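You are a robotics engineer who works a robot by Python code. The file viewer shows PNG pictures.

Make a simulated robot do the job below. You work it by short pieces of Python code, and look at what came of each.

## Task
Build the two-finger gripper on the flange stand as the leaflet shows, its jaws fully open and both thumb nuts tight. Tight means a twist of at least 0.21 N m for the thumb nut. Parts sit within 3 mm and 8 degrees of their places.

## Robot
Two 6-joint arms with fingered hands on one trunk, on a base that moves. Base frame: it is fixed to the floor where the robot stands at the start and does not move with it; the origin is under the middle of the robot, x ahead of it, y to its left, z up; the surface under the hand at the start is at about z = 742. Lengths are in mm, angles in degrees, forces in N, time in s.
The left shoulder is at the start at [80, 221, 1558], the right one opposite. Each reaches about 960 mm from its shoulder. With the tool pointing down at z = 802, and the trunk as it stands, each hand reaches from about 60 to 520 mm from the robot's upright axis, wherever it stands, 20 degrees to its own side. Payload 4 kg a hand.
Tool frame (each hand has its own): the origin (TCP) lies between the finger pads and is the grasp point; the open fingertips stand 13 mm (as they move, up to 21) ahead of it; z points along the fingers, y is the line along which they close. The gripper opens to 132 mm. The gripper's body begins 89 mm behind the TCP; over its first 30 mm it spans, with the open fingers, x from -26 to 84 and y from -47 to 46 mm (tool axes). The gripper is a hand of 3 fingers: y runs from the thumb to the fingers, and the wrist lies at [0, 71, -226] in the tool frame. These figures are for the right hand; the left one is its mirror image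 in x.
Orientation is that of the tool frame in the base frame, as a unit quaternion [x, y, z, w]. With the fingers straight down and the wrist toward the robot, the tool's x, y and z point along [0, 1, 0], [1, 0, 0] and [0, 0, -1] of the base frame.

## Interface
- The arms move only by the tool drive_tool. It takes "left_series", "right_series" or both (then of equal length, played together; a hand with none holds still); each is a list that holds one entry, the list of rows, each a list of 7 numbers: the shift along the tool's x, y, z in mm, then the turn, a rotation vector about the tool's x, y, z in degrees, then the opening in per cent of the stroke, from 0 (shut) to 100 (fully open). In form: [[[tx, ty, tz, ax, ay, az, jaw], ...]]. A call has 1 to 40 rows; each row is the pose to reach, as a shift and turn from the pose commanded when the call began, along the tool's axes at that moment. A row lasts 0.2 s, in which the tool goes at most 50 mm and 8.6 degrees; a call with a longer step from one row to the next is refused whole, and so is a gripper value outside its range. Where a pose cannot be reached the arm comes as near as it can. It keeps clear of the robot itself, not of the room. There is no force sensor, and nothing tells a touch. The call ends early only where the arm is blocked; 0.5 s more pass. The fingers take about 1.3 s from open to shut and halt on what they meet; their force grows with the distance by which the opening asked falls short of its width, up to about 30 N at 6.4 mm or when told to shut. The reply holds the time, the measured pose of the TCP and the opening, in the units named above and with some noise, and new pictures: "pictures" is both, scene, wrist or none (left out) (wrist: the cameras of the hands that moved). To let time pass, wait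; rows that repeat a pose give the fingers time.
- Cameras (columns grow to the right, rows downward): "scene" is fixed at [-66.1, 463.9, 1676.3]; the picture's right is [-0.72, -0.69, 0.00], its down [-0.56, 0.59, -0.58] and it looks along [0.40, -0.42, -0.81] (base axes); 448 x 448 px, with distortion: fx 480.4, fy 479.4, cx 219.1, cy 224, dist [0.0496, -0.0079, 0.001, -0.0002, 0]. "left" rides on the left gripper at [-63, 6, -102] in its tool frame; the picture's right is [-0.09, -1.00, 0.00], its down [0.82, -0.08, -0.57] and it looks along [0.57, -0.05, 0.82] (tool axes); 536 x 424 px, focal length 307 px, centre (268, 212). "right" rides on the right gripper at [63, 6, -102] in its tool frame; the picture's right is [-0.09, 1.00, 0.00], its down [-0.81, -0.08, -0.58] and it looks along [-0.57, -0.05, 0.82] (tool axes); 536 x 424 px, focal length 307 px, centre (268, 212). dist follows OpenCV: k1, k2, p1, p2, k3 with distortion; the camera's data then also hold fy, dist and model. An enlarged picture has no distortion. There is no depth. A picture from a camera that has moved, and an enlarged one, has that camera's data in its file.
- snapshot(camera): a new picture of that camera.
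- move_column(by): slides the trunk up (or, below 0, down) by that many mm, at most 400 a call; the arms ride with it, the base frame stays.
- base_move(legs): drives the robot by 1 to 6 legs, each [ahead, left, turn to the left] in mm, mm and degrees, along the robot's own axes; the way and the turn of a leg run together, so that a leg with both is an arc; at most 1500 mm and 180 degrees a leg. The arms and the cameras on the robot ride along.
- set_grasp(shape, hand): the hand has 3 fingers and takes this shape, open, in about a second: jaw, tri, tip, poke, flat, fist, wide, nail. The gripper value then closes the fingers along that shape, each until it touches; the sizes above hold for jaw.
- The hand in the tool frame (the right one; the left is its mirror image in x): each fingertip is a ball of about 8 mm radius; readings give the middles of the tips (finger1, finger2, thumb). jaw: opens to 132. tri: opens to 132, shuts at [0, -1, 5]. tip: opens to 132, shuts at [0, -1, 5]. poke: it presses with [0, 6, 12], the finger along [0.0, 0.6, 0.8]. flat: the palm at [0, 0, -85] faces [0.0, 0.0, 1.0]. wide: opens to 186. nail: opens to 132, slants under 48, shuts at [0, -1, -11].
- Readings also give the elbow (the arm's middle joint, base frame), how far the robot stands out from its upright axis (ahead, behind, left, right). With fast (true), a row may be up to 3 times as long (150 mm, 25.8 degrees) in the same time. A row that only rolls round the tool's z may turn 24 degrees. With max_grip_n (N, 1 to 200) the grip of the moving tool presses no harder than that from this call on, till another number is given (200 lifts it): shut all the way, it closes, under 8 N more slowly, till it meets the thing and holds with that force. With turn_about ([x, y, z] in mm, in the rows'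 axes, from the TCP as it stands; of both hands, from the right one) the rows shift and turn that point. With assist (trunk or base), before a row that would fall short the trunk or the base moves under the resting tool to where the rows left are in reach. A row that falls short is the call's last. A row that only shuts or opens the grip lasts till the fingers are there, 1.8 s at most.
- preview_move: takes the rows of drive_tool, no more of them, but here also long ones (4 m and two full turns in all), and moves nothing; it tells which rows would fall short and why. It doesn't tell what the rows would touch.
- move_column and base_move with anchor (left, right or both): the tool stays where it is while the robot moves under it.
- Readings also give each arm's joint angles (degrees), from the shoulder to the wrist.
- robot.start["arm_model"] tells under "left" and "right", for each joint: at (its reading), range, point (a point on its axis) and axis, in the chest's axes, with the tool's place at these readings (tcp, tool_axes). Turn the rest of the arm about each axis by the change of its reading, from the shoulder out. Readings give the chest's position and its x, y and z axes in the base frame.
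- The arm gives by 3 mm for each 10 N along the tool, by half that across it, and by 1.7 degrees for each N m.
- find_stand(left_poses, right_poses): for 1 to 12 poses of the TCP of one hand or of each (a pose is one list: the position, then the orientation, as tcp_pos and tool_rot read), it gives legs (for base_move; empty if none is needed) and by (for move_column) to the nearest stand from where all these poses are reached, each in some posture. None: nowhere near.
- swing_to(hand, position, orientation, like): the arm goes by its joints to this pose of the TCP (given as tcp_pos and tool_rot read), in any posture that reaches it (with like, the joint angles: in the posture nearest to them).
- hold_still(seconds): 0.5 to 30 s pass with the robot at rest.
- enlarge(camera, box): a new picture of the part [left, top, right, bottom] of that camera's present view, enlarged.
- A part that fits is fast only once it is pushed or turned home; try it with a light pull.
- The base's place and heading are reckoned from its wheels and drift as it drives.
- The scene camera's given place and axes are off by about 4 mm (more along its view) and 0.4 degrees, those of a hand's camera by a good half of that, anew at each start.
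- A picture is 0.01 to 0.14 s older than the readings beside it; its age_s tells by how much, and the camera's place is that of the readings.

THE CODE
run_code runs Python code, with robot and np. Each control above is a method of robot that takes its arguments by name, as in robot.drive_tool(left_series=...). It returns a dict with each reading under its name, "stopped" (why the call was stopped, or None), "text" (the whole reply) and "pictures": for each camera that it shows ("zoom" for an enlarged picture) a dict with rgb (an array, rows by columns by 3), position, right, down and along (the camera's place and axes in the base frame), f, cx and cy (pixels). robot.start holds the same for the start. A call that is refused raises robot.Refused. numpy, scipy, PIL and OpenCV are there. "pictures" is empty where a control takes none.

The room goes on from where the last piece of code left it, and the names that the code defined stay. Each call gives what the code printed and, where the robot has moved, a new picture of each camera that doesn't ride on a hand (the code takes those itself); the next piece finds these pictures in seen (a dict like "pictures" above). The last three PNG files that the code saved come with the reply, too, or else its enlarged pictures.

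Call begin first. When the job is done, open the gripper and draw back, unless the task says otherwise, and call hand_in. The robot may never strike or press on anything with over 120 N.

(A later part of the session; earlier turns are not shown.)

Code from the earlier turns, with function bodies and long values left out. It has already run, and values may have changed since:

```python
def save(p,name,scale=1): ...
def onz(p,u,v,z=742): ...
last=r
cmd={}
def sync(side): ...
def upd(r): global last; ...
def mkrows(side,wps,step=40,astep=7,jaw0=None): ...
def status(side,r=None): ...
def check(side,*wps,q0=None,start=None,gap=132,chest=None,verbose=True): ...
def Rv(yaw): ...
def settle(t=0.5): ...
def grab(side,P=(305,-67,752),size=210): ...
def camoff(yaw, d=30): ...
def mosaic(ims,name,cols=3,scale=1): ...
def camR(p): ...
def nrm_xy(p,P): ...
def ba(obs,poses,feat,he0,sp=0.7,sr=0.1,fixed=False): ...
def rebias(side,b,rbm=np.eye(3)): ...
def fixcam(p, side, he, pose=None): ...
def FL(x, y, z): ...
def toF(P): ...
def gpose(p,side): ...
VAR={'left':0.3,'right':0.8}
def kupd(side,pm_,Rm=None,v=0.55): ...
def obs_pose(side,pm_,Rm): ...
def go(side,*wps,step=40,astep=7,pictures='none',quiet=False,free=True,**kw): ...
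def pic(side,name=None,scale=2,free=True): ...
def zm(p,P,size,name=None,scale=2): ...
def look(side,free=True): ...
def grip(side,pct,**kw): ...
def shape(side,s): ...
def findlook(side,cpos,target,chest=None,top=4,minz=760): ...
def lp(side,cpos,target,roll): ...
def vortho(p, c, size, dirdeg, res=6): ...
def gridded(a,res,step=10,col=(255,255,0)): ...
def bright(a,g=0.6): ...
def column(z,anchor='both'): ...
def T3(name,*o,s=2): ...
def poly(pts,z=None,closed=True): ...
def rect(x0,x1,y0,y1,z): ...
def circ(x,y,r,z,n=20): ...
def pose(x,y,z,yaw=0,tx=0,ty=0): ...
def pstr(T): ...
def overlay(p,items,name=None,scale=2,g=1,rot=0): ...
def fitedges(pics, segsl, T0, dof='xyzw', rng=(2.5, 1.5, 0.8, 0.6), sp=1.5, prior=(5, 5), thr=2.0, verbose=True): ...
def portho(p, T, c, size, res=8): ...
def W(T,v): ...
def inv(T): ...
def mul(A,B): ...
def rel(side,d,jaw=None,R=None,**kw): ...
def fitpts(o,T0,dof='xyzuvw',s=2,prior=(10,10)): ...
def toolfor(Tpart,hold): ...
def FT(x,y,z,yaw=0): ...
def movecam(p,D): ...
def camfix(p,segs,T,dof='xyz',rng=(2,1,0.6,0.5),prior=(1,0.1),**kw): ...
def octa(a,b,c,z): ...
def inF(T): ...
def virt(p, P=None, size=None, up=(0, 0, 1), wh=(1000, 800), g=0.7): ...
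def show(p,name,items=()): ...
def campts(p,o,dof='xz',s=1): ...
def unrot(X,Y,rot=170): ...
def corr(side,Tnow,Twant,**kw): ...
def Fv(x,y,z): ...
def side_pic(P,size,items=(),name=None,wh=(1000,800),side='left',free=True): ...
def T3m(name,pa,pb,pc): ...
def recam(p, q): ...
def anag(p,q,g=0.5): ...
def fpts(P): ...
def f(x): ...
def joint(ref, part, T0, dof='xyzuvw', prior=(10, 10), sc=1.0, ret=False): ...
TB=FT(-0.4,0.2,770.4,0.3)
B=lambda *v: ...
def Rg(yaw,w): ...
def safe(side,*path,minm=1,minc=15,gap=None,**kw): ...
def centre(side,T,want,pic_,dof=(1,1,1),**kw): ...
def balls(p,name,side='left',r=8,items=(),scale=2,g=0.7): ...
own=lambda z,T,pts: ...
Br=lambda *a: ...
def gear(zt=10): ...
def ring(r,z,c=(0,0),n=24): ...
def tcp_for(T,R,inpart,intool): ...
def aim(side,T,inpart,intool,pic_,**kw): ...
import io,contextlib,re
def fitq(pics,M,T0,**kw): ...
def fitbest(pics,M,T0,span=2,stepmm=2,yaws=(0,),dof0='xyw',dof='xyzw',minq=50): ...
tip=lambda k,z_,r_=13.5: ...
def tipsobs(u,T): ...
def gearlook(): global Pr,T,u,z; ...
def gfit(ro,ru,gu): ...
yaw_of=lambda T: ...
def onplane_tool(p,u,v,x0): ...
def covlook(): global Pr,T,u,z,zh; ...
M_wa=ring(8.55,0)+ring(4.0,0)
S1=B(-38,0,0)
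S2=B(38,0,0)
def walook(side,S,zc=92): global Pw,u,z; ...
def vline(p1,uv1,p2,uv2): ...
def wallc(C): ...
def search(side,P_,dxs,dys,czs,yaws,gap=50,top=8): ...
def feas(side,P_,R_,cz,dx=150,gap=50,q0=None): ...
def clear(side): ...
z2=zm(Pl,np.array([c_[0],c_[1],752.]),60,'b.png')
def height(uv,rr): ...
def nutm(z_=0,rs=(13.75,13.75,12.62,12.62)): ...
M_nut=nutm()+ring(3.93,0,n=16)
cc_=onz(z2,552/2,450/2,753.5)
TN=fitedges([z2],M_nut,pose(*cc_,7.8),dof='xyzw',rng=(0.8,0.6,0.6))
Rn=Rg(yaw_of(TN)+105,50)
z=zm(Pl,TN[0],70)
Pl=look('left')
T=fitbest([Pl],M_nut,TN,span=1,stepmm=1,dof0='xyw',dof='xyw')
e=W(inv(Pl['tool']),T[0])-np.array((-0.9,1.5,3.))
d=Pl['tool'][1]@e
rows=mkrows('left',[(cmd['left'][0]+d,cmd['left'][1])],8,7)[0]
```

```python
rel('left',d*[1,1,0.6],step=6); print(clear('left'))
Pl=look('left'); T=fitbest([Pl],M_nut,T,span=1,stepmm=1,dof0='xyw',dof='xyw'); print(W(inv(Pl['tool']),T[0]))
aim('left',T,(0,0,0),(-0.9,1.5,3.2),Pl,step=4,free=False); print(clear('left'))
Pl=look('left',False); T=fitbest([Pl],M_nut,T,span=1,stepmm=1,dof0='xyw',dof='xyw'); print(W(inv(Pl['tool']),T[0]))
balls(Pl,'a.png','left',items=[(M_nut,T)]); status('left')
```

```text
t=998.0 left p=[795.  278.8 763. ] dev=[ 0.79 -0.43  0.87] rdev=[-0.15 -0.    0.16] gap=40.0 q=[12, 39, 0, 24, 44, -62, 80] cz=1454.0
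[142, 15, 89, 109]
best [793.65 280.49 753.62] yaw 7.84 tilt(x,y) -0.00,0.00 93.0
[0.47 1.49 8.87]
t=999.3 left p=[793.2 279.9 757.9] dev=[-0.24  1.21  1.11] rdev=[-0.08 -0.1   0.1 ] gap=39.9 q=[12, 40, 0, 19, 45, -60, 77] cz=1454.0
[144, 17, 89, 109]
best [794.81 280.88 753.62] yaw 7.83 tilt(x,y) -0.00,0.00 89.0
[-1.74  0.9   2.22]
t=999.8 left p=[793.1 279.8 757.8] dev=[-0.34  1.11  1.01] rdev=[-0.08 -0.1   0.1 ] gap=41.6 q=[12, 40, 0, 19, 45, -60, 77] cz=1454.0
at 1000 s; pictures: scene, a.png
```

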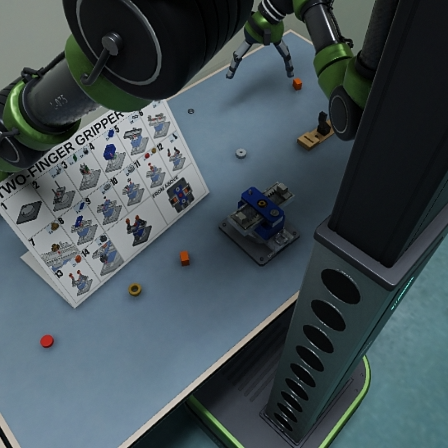

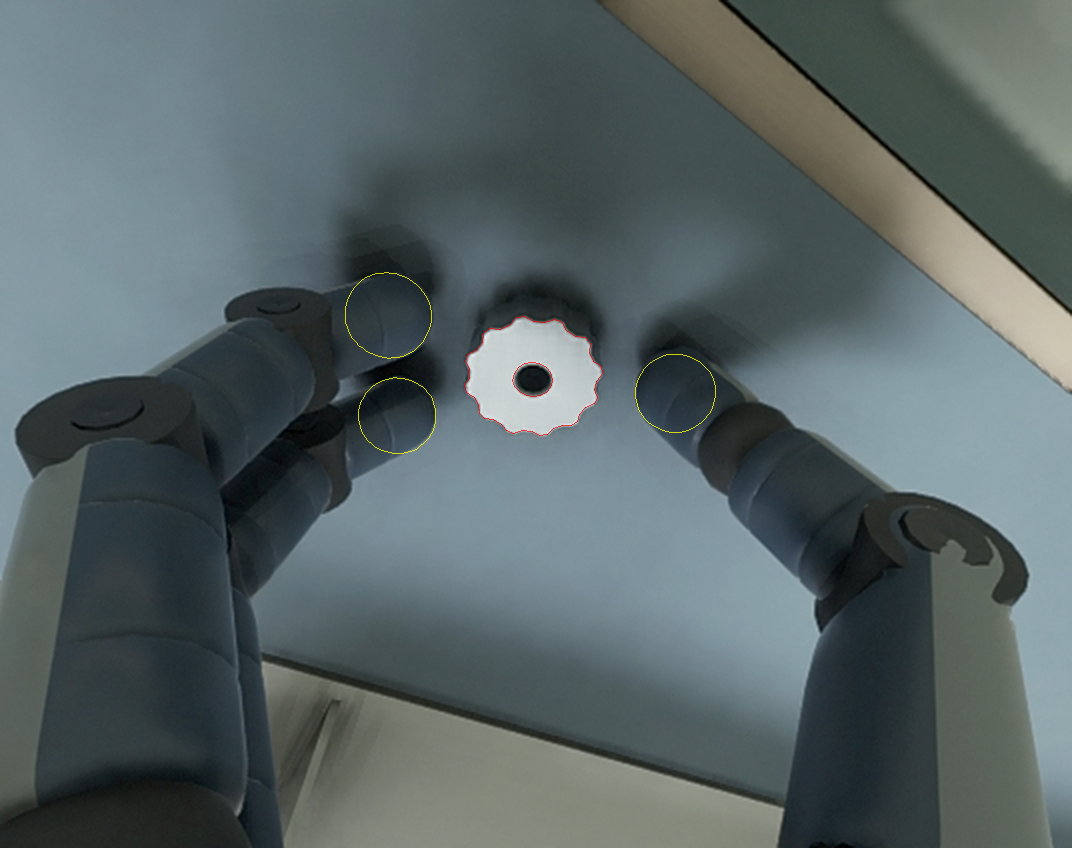

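```python
grip('left',0,max_grip_n=8); settle(1.0); print(last['left_fingertips'],last['left_finger_gap'])
Pl=look('left',False); T1_=fitbest([Pl],M_nut,T,span=2,stepmm=1,dof0='xyw',dof='xyzw'); print(W(inv(Pl['tool']),T1_[0]))
rel('left',(-1,0,10),step=3,free=False)
Pl=look('left',False); balls(Pl,'a.png','left',items=[(M_nut,T1_)]); status('left'); print(last['left_fingertips'],last['left_finger_gap'],clear('left'))
```

```text
grip 0 gap 18.3 [[-12.0, 17.7, 5.0], [12.0, 18.0, 4.7], [0.7, -18.0, 4.3]] 
[[-12.0, 17.7, 5.0], [12.0, 18.0, 4.7], [0.7, -18.0, 4.3]] 18.3
best [794.2  282.08 754.03] yaw 8.63 tilt(x,y) -0.00,0.00 73.0
[-1.8   2.28  1.84]
t=1004.3 left p=[791.9 278.8 768.1] dev=[-0.54  0.11  1.31] rdev=[-0.08 -0.1   0.1 ] gap=18.3 q=[12, 36, 0, 29, 43, -64, 82] cz=1454.0
t=1004.8 left p=[792.2 280.3 768.4] dev=[-0.24  1.61  1.61] rdev=[-0.08 -0.1   0.1 ] gap=18.3 q=[12, 36, 0, 30, 43, -65, 82] cz=1454.0
[[-12.0, 17.7, 5.0], [12.0, 18.0, 4.7], [0.7, -18.0, 4.3]] 18.3 [140, 9, 86, 106]
at 1005 s; pictures: scene, a.png
```

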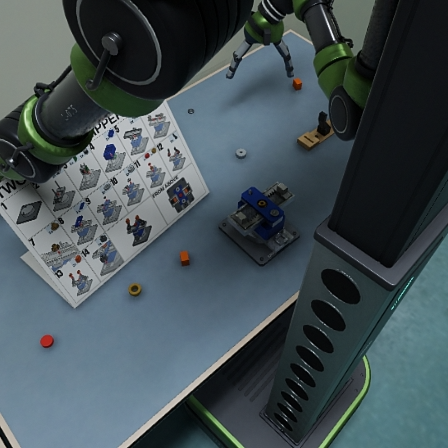

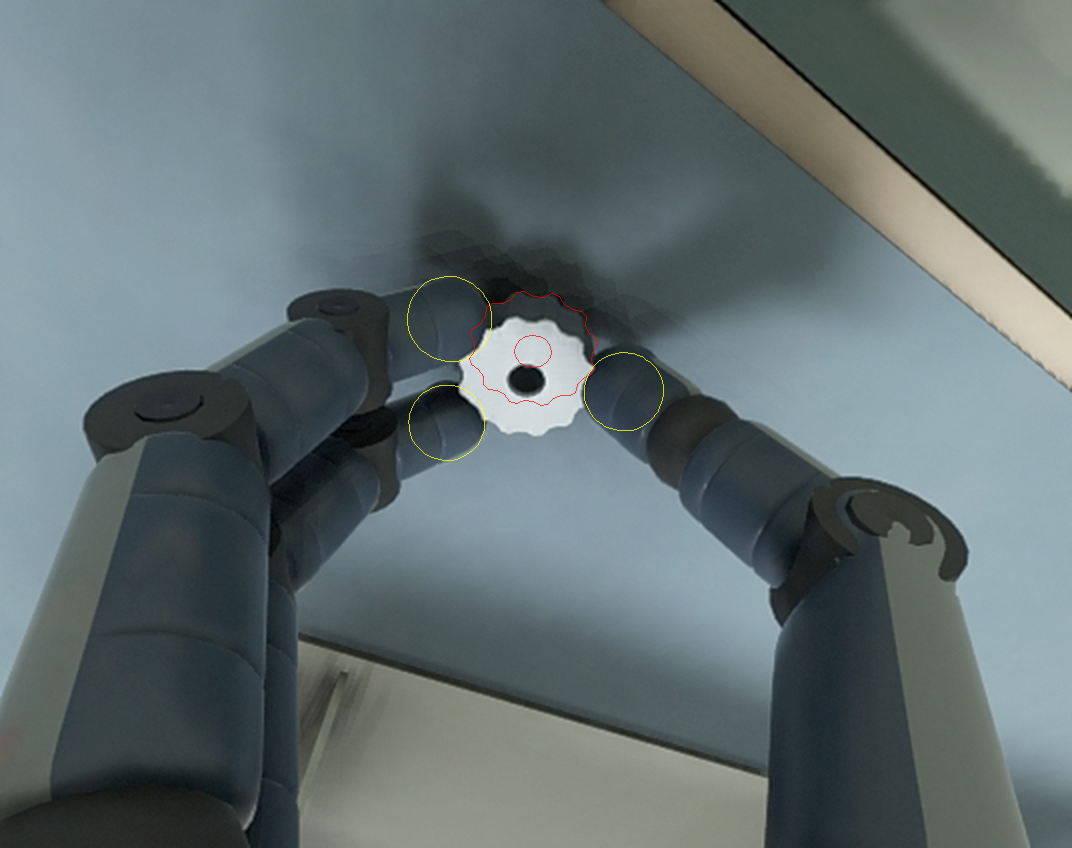

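```python
Hn=mul(inv(Pl['tool']),fitbest([Pl],M_nut,(T1_[0]+[-1,0,10.3],T1_[1]),span=2,stepmm=1,dof0='xyw',dof='xyzw')); print(Hn[0])
p0=cmd['left'][0].copy(); print(yaw_of(cmd['left'][1]))
for cz in (1454,1470,1490,1520,1590):
    print(cz,[(z_,feas('left',(p0[0],p0[1],z_),cmd['left'][1],cz,dx=0,gap=30)) for z_ in (780,800,830,870,910,955,1000,1075)])
```

```text
best [793.33 282.9  765.08] yaw 8.76 tilt(x,y) -0.00,0.00 78.0
[-1.57  2.23  2.22]
Traceback (most recent call last):
  File "code253", line 2, in <module>
    p0=cmd['left'][0].copy(); print(yaw_of(cmd['left'][1]))
                                    ~~~~~~^^^^^^^^^^^^^^^^
  File "code202", line 5, in <lambda>
    yaw_of=lambda T:np.degrees(np.arctan2(T[1][1,0],T[1][0,0]))
                                          ~~~~^^^^^
IndexError: too many indices for array: array is 1-dimensional, but 2 were indexed
at 1005 s; pictures: none, as the robot has not moved
```

```python
p0=cmd['left'][0].copy(); print(last['chest position'])
for cz in (1454,1470,1490,1520,1590):
    print(cz,[(z_,feas('left',(p0[0],p0[1],z_),cmd['left'][1],cz,dx=0,gap=30,q0=np.array(last['left_joint angles'],float))) for z_ in (780,800,830,870,910,955,1000,1075)])
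```

```text
[154.3, 2.2, 1454.0]
1454 [(780, (32, 12, 23)), (800, (41, 16, 23)), (830, (39, 27, 23)), (870, (32, 46, 23)), (910, (27, 68, 23)), (955, (21, 91, 23)), (1000, (16, 112, 23)), (1075, (8, 139, 23))]
1470 [(780, (20, 30, 23)), (800, (34, 27, 23)), (830, (41, 36, 23)), (870, (35, 54, 23)), (910, (29, 75, 23)), (955, (23, 99, 23)), (1000, (18, 120, 23)), (1075, (9, 149, 23))]
1490 [(780, None), (800, (20, 46, 23)), (830, (38, 47, 23)), (870, (38, 64, 23)), (910, (32, 84, 23)), (955, (26, 108, 23)), (1000, (20, 131, 23)), (1075, (12, 161, 23))]
1520 [(780, None), (800, None), (830, (20, 71, 23)), (870, (42, 79, 23)), (910, (36, 98, 23)), (955, (30, 122, 23)), (1000, (24, 145, 23)), (1075, (15, 163, 23))]
1590 [(780, None), (800, None), (830, None), (870, None), (910, (29, 130, 23)), (955, (40, 140, 23)), (1000, (33, 145, 23)), (1075, (23, 163, 23))]
at 1005 s; pictures: none, as the robot has not moved
```

```python
Rn_=cmd['left'][1]
safe('left',((p0[0]-2,p0[1],860),Rn_),minc=3,gap=30,step=20)
column(1500)
safe('left',((785,277,955),Rn_),minc=15,gap=30,step=30)
column(1590)
safe('left',((770,275,1075),Rv(118)),minc=15,gap=30,step=30)
print(last['left_finger_gap'])
check('left',((600,220,1075),Rv(115)),((495,220,1050),Rv(115)),((460,230,900),Rv(90)),gap=30)
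```

```text
t=1006.2 left p=[789.3 277.1 861.9] dev=[-1.14 -1.59  1.9 ] rdev=[-0.08 -0.1   0.1 ] gap=18.3 q=[12, 27, 0, 62, 38, -82, 98] cz=1452.8
column [153.7, 1.6, 1498.1] None []
t=1008.2 left p=[789.3 279.1 861. ] dev=[-1.14  0.41  1.  ] rdev=[-0.08 -0.1   0.1 ] gap=18.3 q=[12, 29, 0, 51, 39, -75, 92] cz=1498.1
t=1008.2 right p=[ 554.3 -328.   920. ] dev=[ 1.17 -0.08 -0.71] rdev=[-0.1  -0.01 -0.01] gap=131.9 q=[31, -10, 0, 110, 40, -92, 104] cz=1498.1
t=1009.6 left p=[784.6 275.4 956.7] dev=[-0.4 -1.6  1.7] rdev=[-0.08 -0.1   0.1 ] gap=18.7 q=[12, 25, 0, 73, 38, -89, 104] cz=1498.1
column [155.4, 2.2, 1587.2] None []
t=1012.1 left p=[784.8 276.3 956.2] dev=[-0.2 -0.7  1.2] rdev=[-0.1   0.02  0.11] gap=18.7 q=[12, 27, 0, 55, 39, -77, 93] cz=1587.0
t=1012.1 right p=[ 553.9 -328.   919.9] dev=[-0.27 -0.01 -0.18] rdev=[-0.08 -0.01 -0.01] gap=131.9 q=[31, -9, 0, 94, 40, -80, 94] cz=1587.0
t=1013.3 left p=[ 769.6  269.8 1077.1] dev=[-0.4 -5.2  2.1] rdev=[ 0.36 -0.03 -0.46] gap=18.7 q=[12, 22, 0, 83, 38, -92, 111] cz=1587.0
18.7
  wp [ 600.  220. 1075.] q [10, -4, 0, 115, 39, -97, 115] margin 18 leaf 42 err 0.0
  wp [ 495.  220. 1050.] q [14, -21, 0, 126, 39, -95, 108] margin 18 leaf 55 err 0.0
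  wp [460. 230. 900.] q [18, -19, 0, 100, 38, -94, 70] margin 20 leaf 48 err 0.0
at 1013 s; pictures: scene
```

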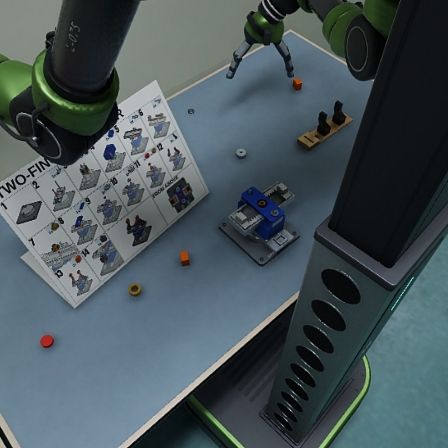

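```python
safe('left',((600,220,1075),Rv(115)),gap=30,step=35)
safe('left',((495,220,1050),Rv(115)),gap=30,step=35)
safe('left',((460,230,900),Rv(90)),gap=30,step=35)
print(last['left_finger_gap'],pstr(TB),S1,S2)
for P_ in ((400,310,757),(380,300,757),(400,180,757)):
    print(P_,[(yw,feas('left',P_,Rv(yw),1480,dx=0,gap=30)) for yw in (60,90,110,130)])
print([(yw,feas('right',(726,-247,742),Rv(yw),1480,dx=0,gap=30)) for yw in (-165,-150,-130,-110,-95,-75)])
```

```text
t=1015.1 left p=[ 600.8  219.8 1072.6] dev=[ 0.8 -0.2 -2.4] rdev=[0.56 0.12 0.07] gap=18.7 q=[10, -4, 0, 115, 38, -97, 115] cz=1587.6
t=1016.6 left p=[ 494.3  219.7 1049.9] dev=[-0.7 -0.3 -0.1] rdev=[0.53 0.24 0.07] gap=18.7 q=[14, -21, 0, 126, 39, -95, 108] cz=1587.6
t=1018.1 left p=[461.  228.9 900.9] dev=[ 1.  -1.1  0.9] rdev=[ 0.23  0.11 -0.46] gap=18.7 q=[18, -19, 0, 100, 38, -94, 70] cz=1587.6
18.7 [310.92 -64.37 770.4 ] yaw -4.66 tilt(x,y) 0.00,0.00 [273.04 -61.28 770.4 ] [348.79 -67.45 770.4 ]
(400, 310, 757) [(60, (4, 34, 399)), (90, (13, 32, 410)), (110, (22, 36, 418)), (130, (34, 42, 433))]
(380, 300, 757) [(60, (4, 54, 418)), (90, (13, 50, 430)), (110, (22, 54, 437)), (130, (33, 62, 452))]
(400, 180, 757) [(60, (18, 39, 387)), (90, (34, 35, 398)), (110, (35, 40, 406)), (130, (32, 47, 421))]
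[(-165, (30, 128, 70)), (-150, (51, 142, 63)), (-130, (45, 152, 46)), (-110, (35, 146, 35)), (-95, (23, 140, 32)), (-75, None)]
at 1018 s; pictures: scene
```

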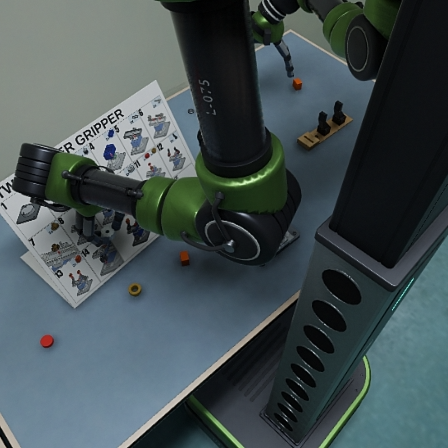

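```python
print(feas('left',cmd['left'][0],cmd['left'][1],1480,dx=0,gap=30,q0=np.array(last['left_joint angles'],float)))
column(1480)
shape('right','nail'); grip('right',23,max_grip_n=6)
Rw=Rv(-130)
safe('right',((700,-262,860),Rw),gap=40,step=35)
safe('right',((726,-247,800),Rw),gap=40,step=25)
Pr=look('right'); overlay(Pr,[(M_wa,pose(726,-247,745.5))],'a.png'); print(M_wa[0],len(M_wa))
```

```text
(7, 48, 343)
column [152.6, 0.0, 1482.2] None []
t=1020.7 left p=[461.4 227.6 902.6] dev=[ 1.4 -2.4  2.6] rdev=[ 0.11  0.23 -0.34] gap=18.7 q=[18, -21, 0, 119, 40, -108, 81] cz=1482.4
t=1020.7 right p=[ 553.8 -327.5  920.5] dev=[-0.13  0.5   0.58] rdev=[-0.07 -0.01 -0.01] gap=131.9 q=[31, -9, 0, 112, 40, -94, 105] cz=1482.4
nail 131.9 [[12.4, 73.9, 4.9], [-11.8, 74.1, 5.6], [0.2, -74.7, 3.5]]
 grip 23 gap 29.8 [[11.9, 22.8, -10.7], [-12.0, 23.5, -11.1], [0.7, -23.9, -13.0]] 
t=1025.7 right p=[ 697.7 -260.9  860. ] dev=[-2.3  1.1  0. ] rdev=[0.   0.   0.12] gap=30.7 q=[13, 8, 0, 84, 37, -74, 112] cz=1483.1
t=1026.9 right p=[ 724.5 -249.2  801.7] dev=[-1.5 -2.2  1.7] rdev=[0.04 0.11 0.01] gap=30.7 q=[11, 13, 0, 66, 39, -63, 106] cz=1483.1
(array([8.55, 0.  , 0.  ]), array([8.26, 2.21, 0.  ])) 48
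at 1027 s; pictures: scene, a.png
```

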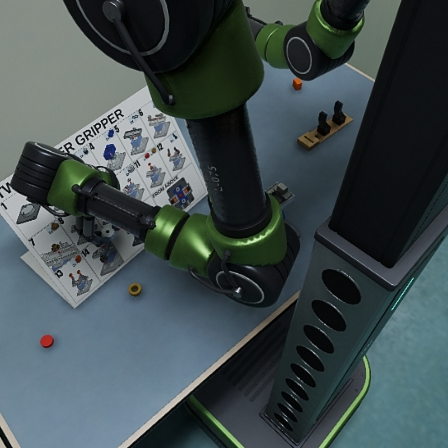

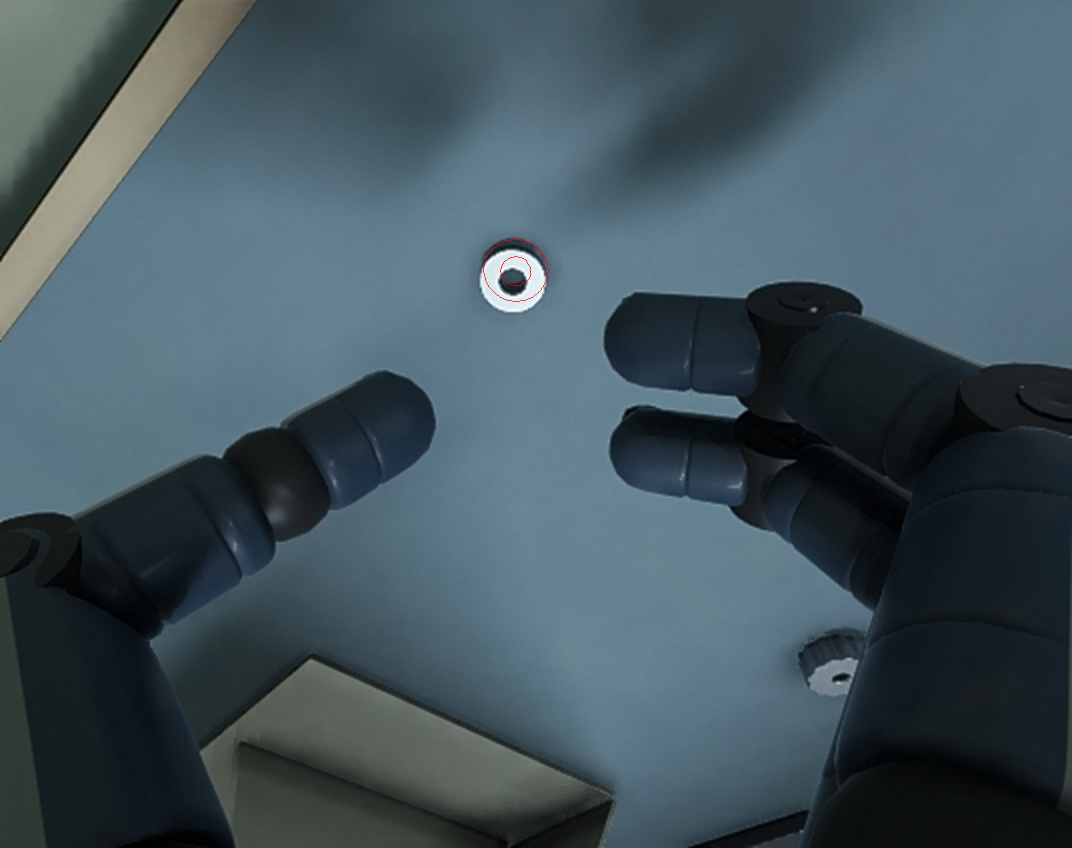

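```python
import linecache
ks=sorted([k for k in linecache.cache if re.fullmatch(r'code\d+',k)],key=lambda k:int(k[4:]))
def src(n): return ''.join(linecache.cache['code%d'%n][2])
print(ks[0],ks[-1],len(ks))
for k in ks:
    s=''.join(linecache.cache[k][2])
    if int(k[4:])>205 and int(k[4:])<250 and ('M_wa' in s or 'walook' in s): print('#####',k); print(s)
```

```text
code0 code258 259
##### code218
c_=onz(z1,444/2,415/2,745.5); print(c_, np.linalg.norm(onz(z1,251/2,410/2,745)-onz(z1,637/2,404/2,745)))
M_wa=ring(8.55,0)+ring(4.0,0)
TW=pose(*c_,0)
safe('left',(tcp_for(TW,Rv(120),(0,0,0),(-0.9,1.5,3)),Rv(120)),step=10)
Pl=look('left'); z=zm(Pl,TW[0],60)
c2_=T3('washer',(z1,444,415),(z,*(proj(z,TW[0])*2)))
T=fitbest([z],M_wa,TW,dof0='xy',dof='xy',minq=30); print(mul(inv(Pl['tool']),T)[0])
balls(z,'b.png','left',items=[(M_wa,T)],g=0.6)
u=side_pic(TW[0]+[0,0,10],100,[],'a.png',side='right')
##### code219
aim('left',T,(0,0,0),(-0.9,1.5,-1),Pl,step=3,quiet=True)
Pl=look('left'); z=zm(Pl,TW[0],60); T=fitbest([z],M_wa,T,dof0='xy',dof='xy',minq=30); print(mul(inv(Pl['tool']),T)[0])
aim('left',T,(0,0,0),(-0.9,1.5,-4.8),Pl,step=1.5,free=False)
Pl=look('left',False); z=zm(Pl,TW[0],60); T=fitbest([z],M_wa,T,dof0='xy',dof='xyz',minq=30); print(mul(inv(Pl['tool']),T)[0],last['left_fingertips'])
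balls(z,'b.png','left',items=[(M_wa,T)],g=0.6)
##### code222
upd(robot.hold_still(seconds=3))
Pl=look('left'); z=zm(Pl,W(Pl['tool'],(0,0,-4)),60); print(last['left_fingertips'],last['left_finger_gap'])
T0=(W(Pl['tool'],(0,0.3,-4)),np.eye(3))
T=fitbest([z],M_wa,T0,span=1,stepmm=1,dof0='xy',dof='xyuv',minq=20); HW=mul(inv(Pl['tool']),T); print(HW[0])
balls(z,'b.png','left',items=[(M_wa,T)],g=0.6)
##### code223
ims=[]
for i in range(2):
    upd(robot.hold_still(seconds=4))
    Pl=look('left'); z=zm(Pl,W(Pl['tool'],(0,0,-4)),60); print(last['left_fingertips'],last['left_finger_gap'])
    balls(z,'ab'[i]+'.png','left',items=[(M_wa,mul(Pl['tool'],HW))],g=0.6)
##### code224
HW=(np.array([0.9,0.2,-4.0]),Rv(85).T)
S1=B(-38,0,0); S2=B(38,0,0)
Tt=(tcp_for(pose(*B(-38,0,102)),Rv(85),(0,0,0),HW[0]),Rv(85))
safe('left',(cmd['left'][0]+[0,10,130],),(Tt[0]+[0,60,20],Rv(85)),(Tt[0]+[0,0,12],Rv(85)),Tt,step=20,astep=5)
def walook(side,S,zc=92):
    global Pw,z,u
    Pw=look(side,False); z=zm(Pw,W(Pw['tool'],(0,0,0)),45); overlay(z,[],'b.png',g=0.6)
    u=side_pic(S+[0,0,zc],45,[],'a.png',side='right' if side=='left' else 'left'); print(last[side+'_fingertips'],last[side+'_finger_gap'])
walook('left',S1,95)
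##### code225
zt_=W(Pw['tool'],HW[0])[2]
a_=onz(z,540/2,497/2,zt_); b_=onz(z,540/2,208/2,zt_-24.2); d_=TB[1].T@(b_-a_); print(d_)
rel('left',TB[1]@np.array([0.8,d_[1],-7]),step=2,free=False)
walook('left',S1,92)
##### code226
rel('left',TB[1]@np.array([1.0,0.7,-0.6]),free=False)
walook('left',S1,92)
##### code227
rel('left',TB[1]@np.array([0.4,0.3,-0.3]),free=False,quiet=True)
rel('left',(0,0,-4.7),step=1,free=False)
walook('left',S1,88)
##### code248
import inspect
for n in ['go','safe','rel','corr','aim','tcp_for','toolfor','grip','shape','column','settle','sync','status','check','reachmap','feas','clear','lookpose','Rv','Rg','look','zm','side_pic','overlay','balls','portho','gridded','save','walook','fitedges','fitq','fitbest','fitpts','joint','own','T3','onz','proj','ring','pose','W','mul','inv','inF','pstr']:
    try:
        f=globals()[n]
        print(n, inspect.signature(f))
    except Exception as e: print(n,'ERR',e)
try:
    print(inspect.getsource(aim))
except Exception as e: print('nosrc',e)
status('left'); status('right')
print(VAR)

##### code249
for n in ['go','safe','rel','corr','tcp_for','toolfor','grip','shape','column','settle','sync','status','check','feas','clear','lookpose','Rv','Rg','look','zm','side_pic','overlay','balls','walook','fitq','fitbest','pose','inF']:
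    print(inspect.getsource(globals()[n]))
at 1027 s; pictures: none, as the robot has not moved
```

```python
c_=onz(Pr,513/2,281/2,745.5); print(c_)
TW=pose(*c_,0)
z=zm(Pr,TW[0],60); T=fitbest([z],M_wa,TW,dof0='xy',dof='xy',minq=30)
safe('right',(tcp_for(T,Rw,(0,0,0),(0,1.5,15)),Rw),step=12,gap=40)
Pr=look('right'); z=zm(Pr,TW[0],60); T=fitbest([z],M_wa,T,span=3,stepmm=1.5,dof0='xy',dof='xy',minq=30); print(mul(inv(Pr['tool']),T)[0])
safe('right',(cmd['right'][0]+Pr['tool'][1]@(mul(inv(Pr['tool']),T)[0]-[0,1.5,2]),Rw),step=6,gap=40)
Pr=look('right'); z=zm(Pr,TW[0],60); T=fitbest([z],M_wa,T,span=3,stepmm=1.5,dof0='xy',dof='xy',minq=30); print(mul(inv(Pr['tool']),T)[0])
balls(z,'b.png','right',items=[(M_wa,T)],g=0.6)
```

```text
[ 724.9 -244.5  745.5]
best [ 724.66 -244.2   745.5 ] yaw 0.00 tilt(x,y) -0.00,0.00 100.0
t=1028.7 right p=[ 725.5 -242.3  760.8] dev=[-0.12  0.75  0.3 ] rdev=[0.04 0.11 0.01] gap=30.7 q=[10, 16, 0, 55, 42, -57, 101] cz=1483.1
best [ 723.67 -244.39  745.5 ] yaw 0.00 tilt(x,y) -0.00,0.00 100.0
[-0.84  2.44 15.1 ]
t=1030.1 right p=[ 725.8 -241.6  749.2] dev=[1.16 1.65 1.7 ] rdev=[0.04 0.11 0.01] gap=30.7 q=[10, 17, 0, 52, 43, -55, 99] cz=1478.4
best [ 723.01 -244.54  745.5 ] yaw 0.00 tilt(x,y) -0.00,0.00 100.0
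[-0.43  2.76  2.64]
at 1031 s; pictures: scene, b.png
```

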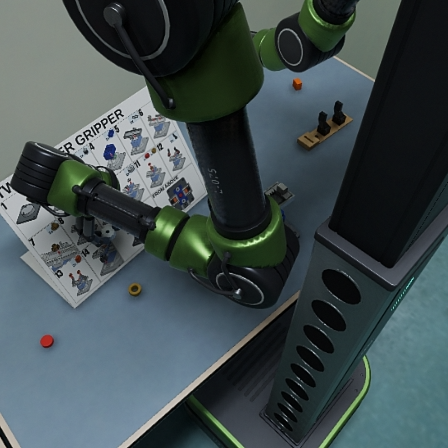

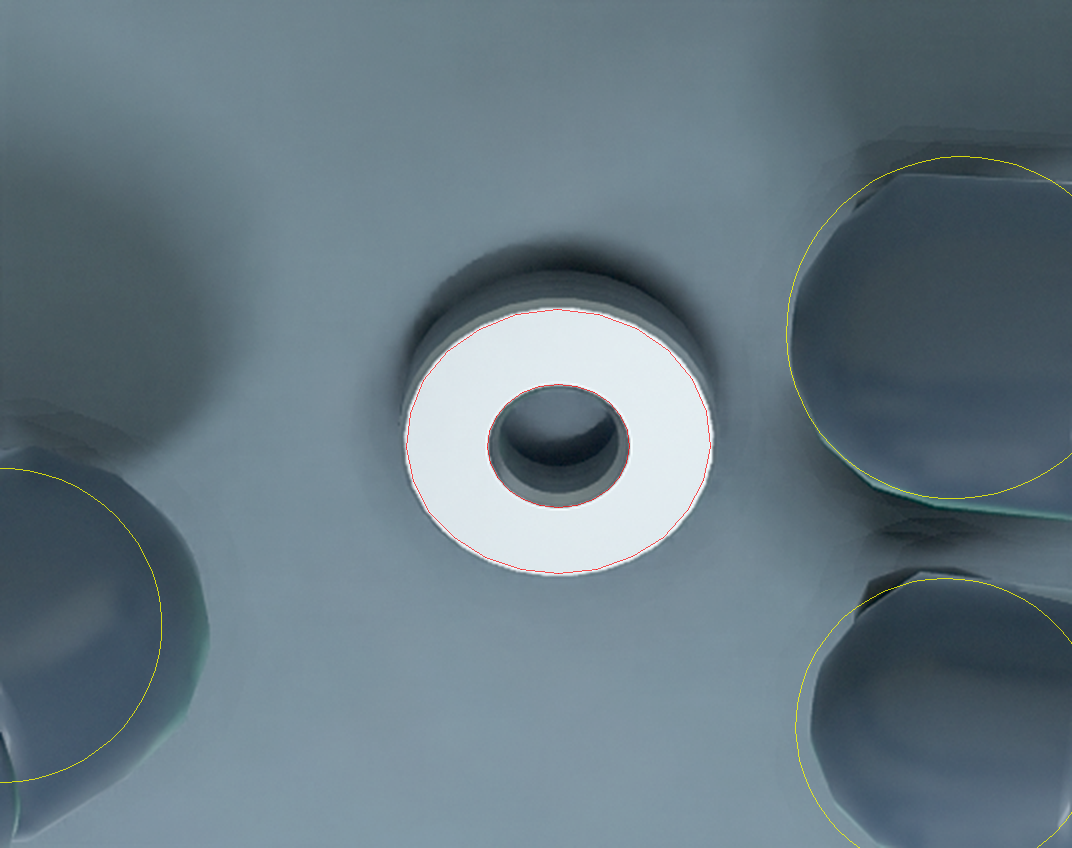

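```python
Tz,_=fitq([z],M_wa,T,dof='xyz',rng=(0.8,0.6,0.6)); print(mul(inv(Pr['tool']),Tz)[0])
aim('right',T,(0,0,0),(0,1.5,-2.3),Pr,step=1.5,free=False)
Pr=look('right',False); z=zm(Pr,TW[0],60); T=fitbest([z],M_wa,T,dof0='xy',dof='xyz',minq=30); print(mul(inv(Pr['tool']),T)[0],last['right_fingertips'])
aim('right',T,(0,0,0),(0,1.5,-4.8),Pr,step=1.2,free=False)
Pr=look('right',False); z=zm(Pr,TW[0],60); T=fitbest([z],M_wa,T,dof0='xy',dof='xyz',minq=30); print(mul(inv(Pr['tool']),T)[0],last['right_fingertips'])
balls(z,'b.png','right',items=[(M_wa,T)],g=0.6)
```

```text
[0.74 2.86 0.62]
t=1031.8 right p=[ 723.6 -243.5  741.2] dev=[-0.37 -0.11 -2.  ] rdev=[0.02 0.07 0.  ] gap=30.7 q=[10, 18, 0, 50, 44, -54, 98] cz=1478.4
best [ 725.72 -244.89  746.38] yaw 0.00 tilt(x,y) -0.00,0.00 100.0
[ 1.52  0.41 -5.65] [[11.9, 22.8, -10.7], [-12.1, 22.6, -10.5], [0.4, -25.7, -12.3]]
t=1032.9 right p=[ 724.5 -242.7  742.2] dev=[-1.34  0.83 -1.84] rdev=[0.02 0.07 0.  ] gap=30.7 q=[10, 18, 0, 50, 43, -54, 98] cz=1478.4
best [ 725.32 -244.95  747.82] yaw 0.00 tilt(x,y) -0.00,0.00 100.0
[-0.23  0.78 -4.53] [[11.9, 22.8, -10.7], [-12.1, 22.6, -10.5], [0.4, -25.7, -12.3]]
at 1033 s; pictures: scene, b.png
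```

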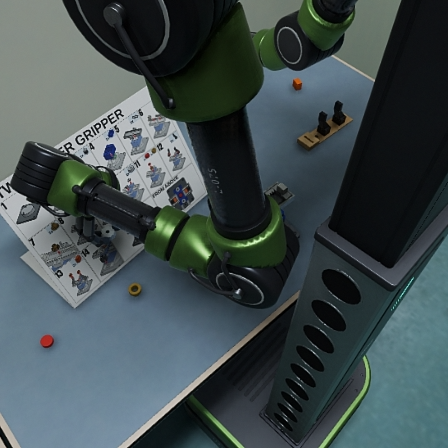

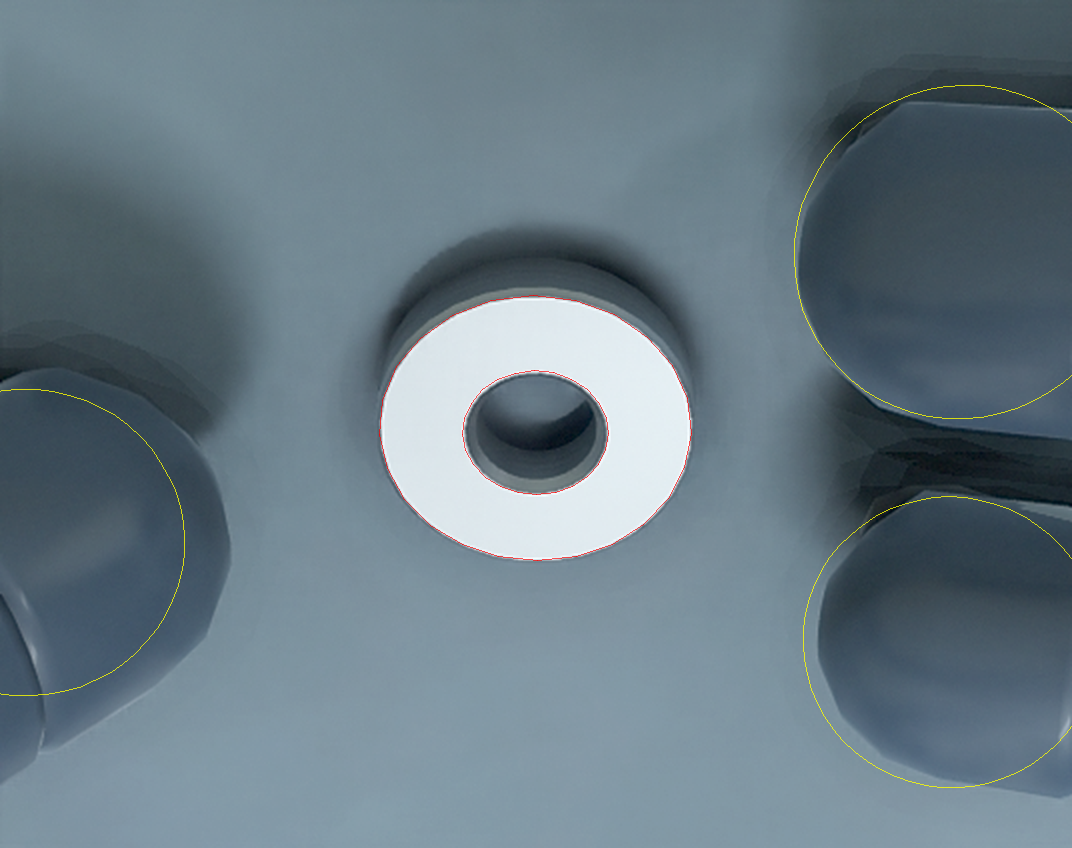

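```python
rel('right',Pr['tool'][1]@np.array([0,0,1.0]),free=False)
Pr=look('right',False); z=zm(Pr,TW[0],60); T=fitbest([z],M_wa,T,dof0='xy',dof='xyz',minq=30); print(mul(inv(Pr['tool']),T)[0],last['right_fingertips'])
grip('right',0,max_grip_n=6); upd(robot.hold_still(seconds=1))
Pr=look('right',False); z=zm(Pr,TW[0],60); print(last['right_fingertips'],last['right_finger_gap'])
balls(z,'a.png','right',g=0.6)
rel('right',(0,0,9),step=2,free=False)
upd(robot.hold_still(seconds=2))
Pr=look('right'); z=zm(Pr,W(Pr['tool'],(0,0,-4)),60); print(last['right_fingertips'],last['right_finger_gap']); balls(z,'b.png','right',g=0.6)
```

```text
t=1033.7 right p=[ 725.3 -243.6  741.5] dev=[-0.53 -0.07 -1.54] rdev=[0.02 0.07 0.  ] gap=30.7 q=[10, 18, 0, 50, 44, -54, 98] cz=1478.4
best [ 725.19 -244.8   747.43] yaw 0.00 tilt(x,y) -0.00,0.00 100.0
[-0.03  1.39 -5.27] [[11.9, 22.8, -10.7], [-12.1, 22.6, -10.5], [0.4, -25.7, -12.3]]
 grip 0 gap 4.6 [[11.4, 10.6, -10.3], [-12.0, 10.5, -10.8], [-0.4, -11.0, -12.4]] 
[[11.4, 10.6, -10.3], [-12.0, 10.5, -10.8], [-0.4, -11.0, -12.4]] 4.6
t=1038.7 right p=[ 725.1 -242.5  750. ] dev=[-0.73  1.03 -2.04] rdev=[0.02 0.07 0.  ] gap=4.4 q=[10, 17, 0, 53, 42, -55, 100] cz=1478.4
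[[11.4, 10.6, -10.3], [-12.0, 10.5, -10.8], [-0.4, -11.0, -12.4]] 4.1
at 1041 s; pictures: scene, a.png, b.png
```

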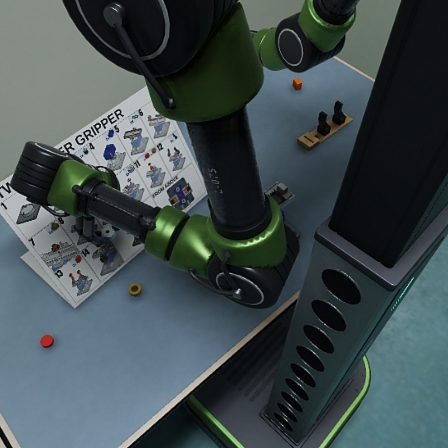

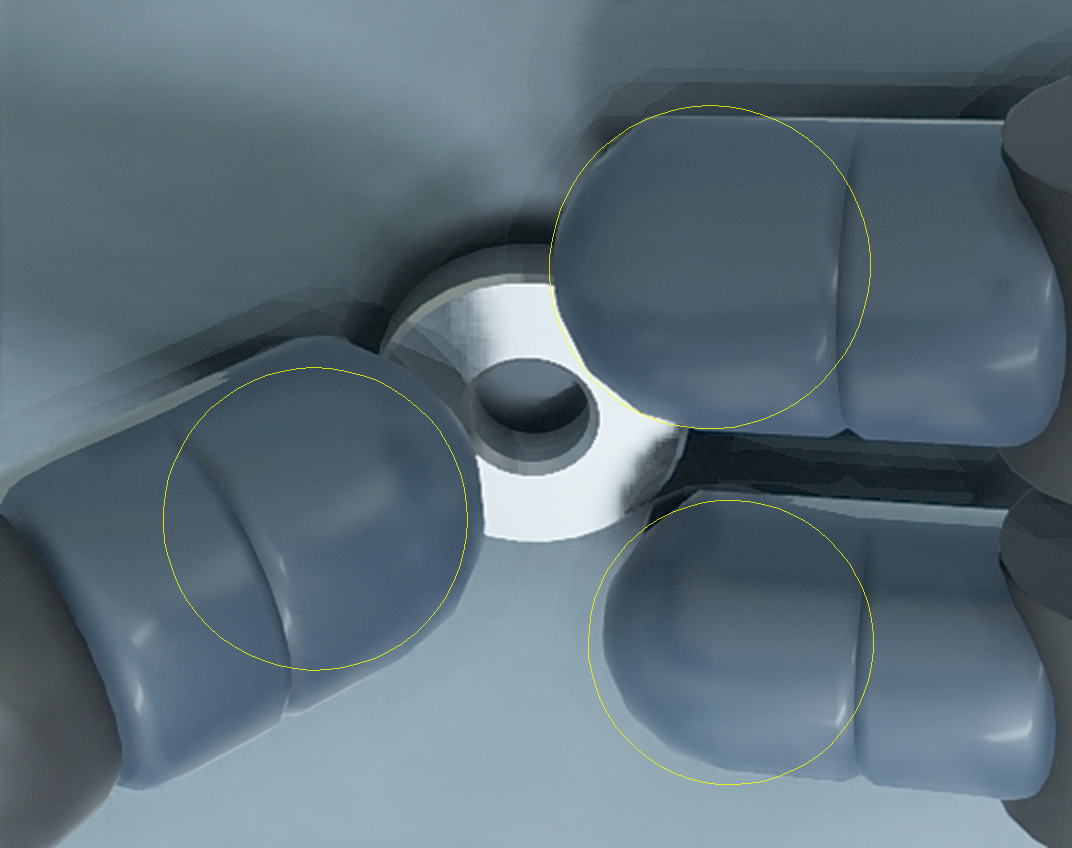

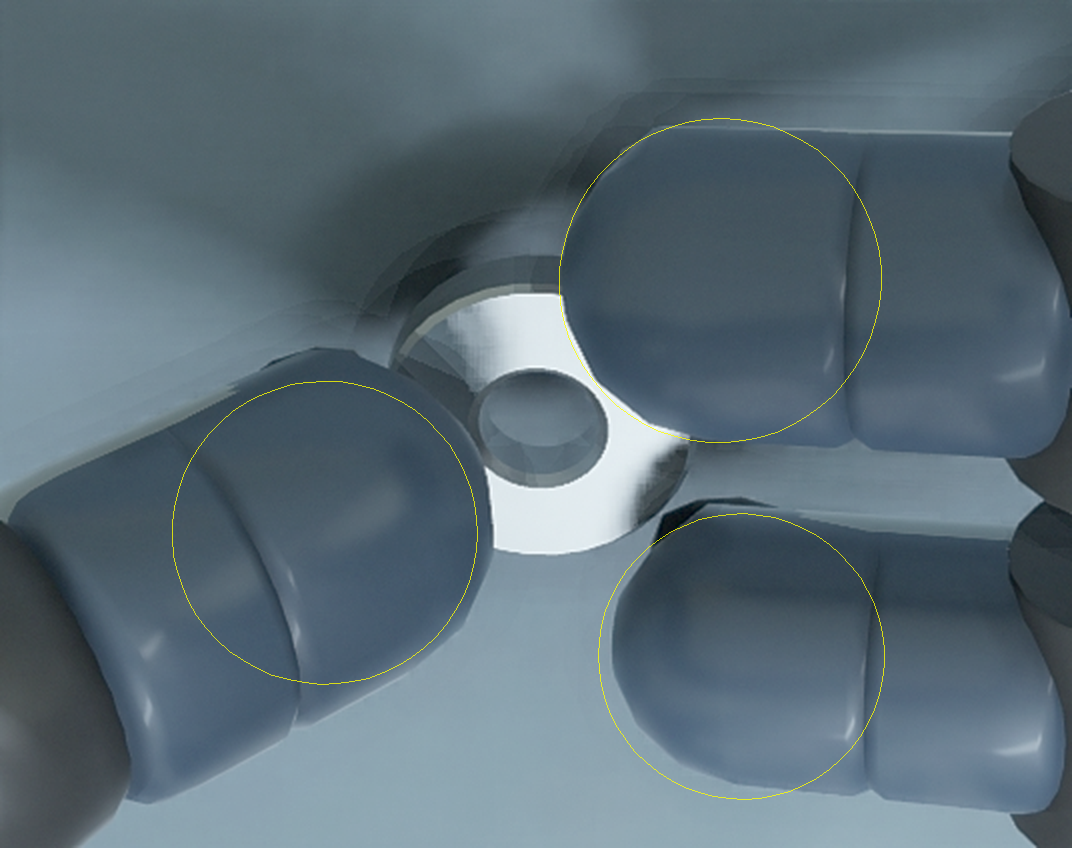

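```python
T0=(W(Pr['tool'],(0,0.3,-4.3)),np.eye(3))
try:
    T=fitbest([z],M_wa,T0,span=1,stepmm=1,dof0='xy',dof='xyz',minq=20); HW=mul(inv(Pr['tool']),T); print(HW[0])
except Exception as e: print(e)
rel('right',(0,0,40),step=8)
safe('right',((690,-255,880),Rw),((570,-270,900),Rv(-115)),step=18,astep=4,gap=20)
column(1585)
print(last['right_finger_gap'],last['left_finger_gap'])
r=upd(robot.base_move(legs=[[-150,0,0]])); print(r['stopped'],{k:v for k,v in r.items() if 'base' in k})
settle(1.0)
for s in('left','right'): sync(s); VAR[s]=2; status(s)
Pr=look('right'); z=zm(Pr,W(Pr['tool'],(0,0,-4)),60); balls(z,'b.png','right',g=0.6)
```

```text
best [ 726.2  -243.72  756.06] yaw 0.00 tilt(x,y) -0.00,0.00 58.0
[ 0.22  0.18 -4.7 ]
t=1042.7 right p=[ 725.7 -242.   791.9] dev=[-0.44  1.44  0.54] rdev=[ 0.01  0.05 -0.01] gap=4.1 q=[10, 14, 0, 65, 39, -62, 106] cz=1478.4
t=1045.8 right p=[ 569.8 -269.2  900.9] dev=[-0.2  0.8  0.9] rdev=[ 0.01 -0.47 -0.07] gap=4.4 q=[20, -8, 0, 109, 40, -94, 100] cz=1479.9
column [153.7, 1.8, 1582.0] None []
t=1048.5 left p=[460.7 228.9 900.8] dev=[-0.59  1.12 -1.6 ] rdev=[ 0.1   0.19 -0.29] gap=18.4 q=[18, -20, 0, 101, 38, -95, 70] cz=1582.1
t=1048.5 right p=[ 569.8 -269.4  900.7] dev=[-0.2  0.6  0.7] rdev=[ 0.15 -0.39 -0.18] gap=5.0 q=[20, -7, 0, 90, 41, -81, 89] cz=1582.1
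5.0 18.4
None {}
t=1051.7 left p=[311.8 228.5 901.8] dev=[0. 0. 0.] rdev=[0. 0. 0.] gap=18.3 q=[18, -20, 0, 101, 38, -95, 70] cz=1582.8
t=1051.7 right p=[ 420.7 -269.5  899.6] dev=[0. 0. 0.] rdev=[0. 0. 0.] gap=5.0 q=[20, -7, 0, 90, 40, -81, 89] cz=1582.8
at 1052 s; pictures: scene, b.png
```

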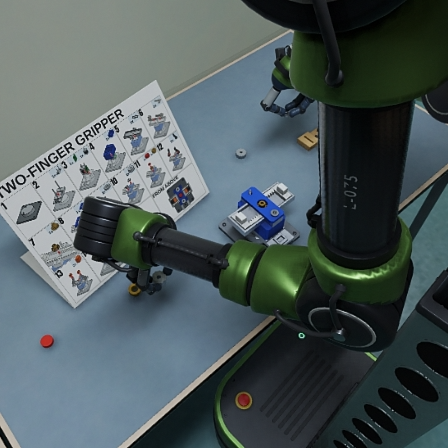

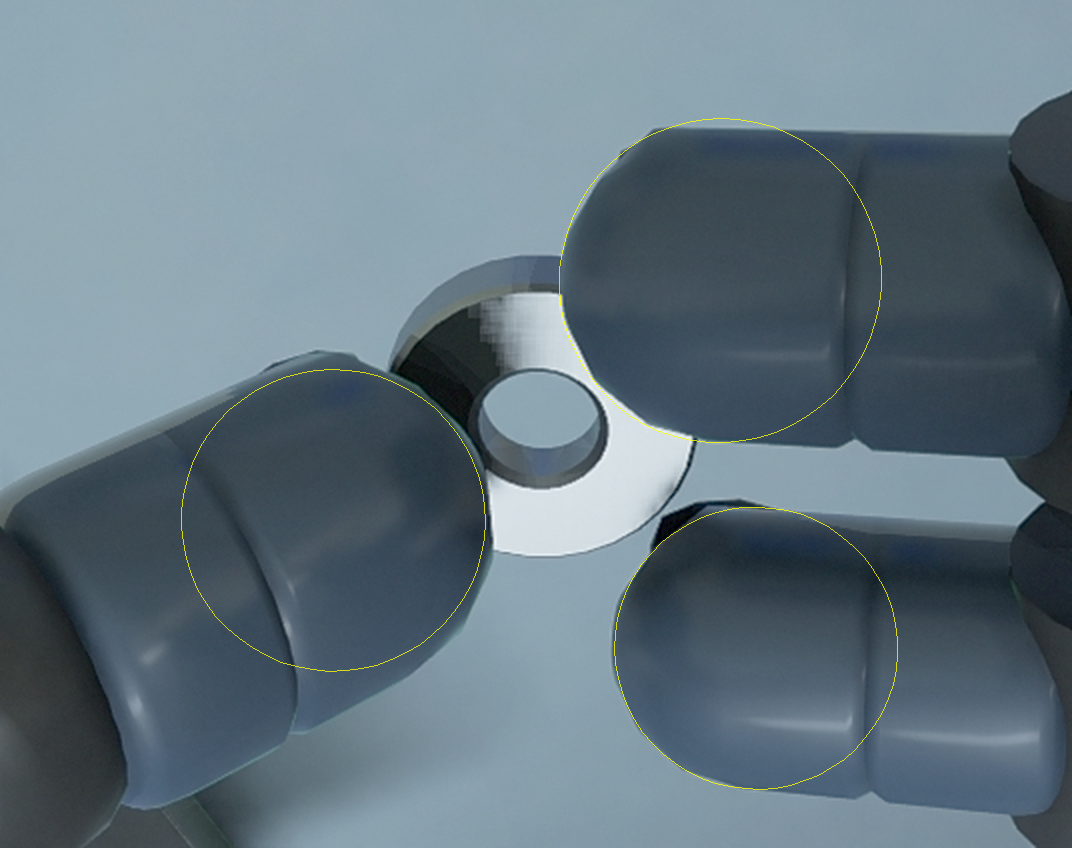

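```python
ps=pic('scene'); print('edge',onz(ps,130,440,741),onz(ps,250,335,741)); print(last['chest position'],last['chest axes'])
safe('left',((325,185,790),Rv(110)),step=25,gap=30)
Pl=look('left'); save(Pl,'a.png',2)
safe('left',((325,185,764),Rv(110)),step=8,gap=30)
Pl=look('left'); save(Pl,'b.png',2); status('left')
```

```text
edge [181.67 435.84 741.  ] [156.54 139.14 741.  ]
[4.5, 2.0, 1582.8] [[1.0, 0.0001, -0.0011], [-0.0001, 1.0, 0.0001], [0.0011, -0.0001, 1.0]]
t=1053.6 left p=[324.8 180.9 790.7] dev=[-0.2 -4.1  0.7] rdev=[-0.08  0.45 -0.19] gap=18.0 q=[7, -15, 0, 77, 46, -61, 80] cz=1583.9
t=1055.4 left p=[326.3 187.6 765.1] dev=[1.3 2.6 1.1] rdev=[-0.06  0.34 -0.19] gap=17.8 q=[8, -13, 0, 70, 48, -59, 75] cz=1583.9
t=1055.9 left p=[325.5 187.  764.5] dev=[0.2  0.88 0.18] rdev=[-0.03  0.17 -0.43] gap=17.8 q=[8, -13, 0, 70, 48, -59, 75] cz=1583.9
at 1056 s; pictures: scene, a.png, b.png
```

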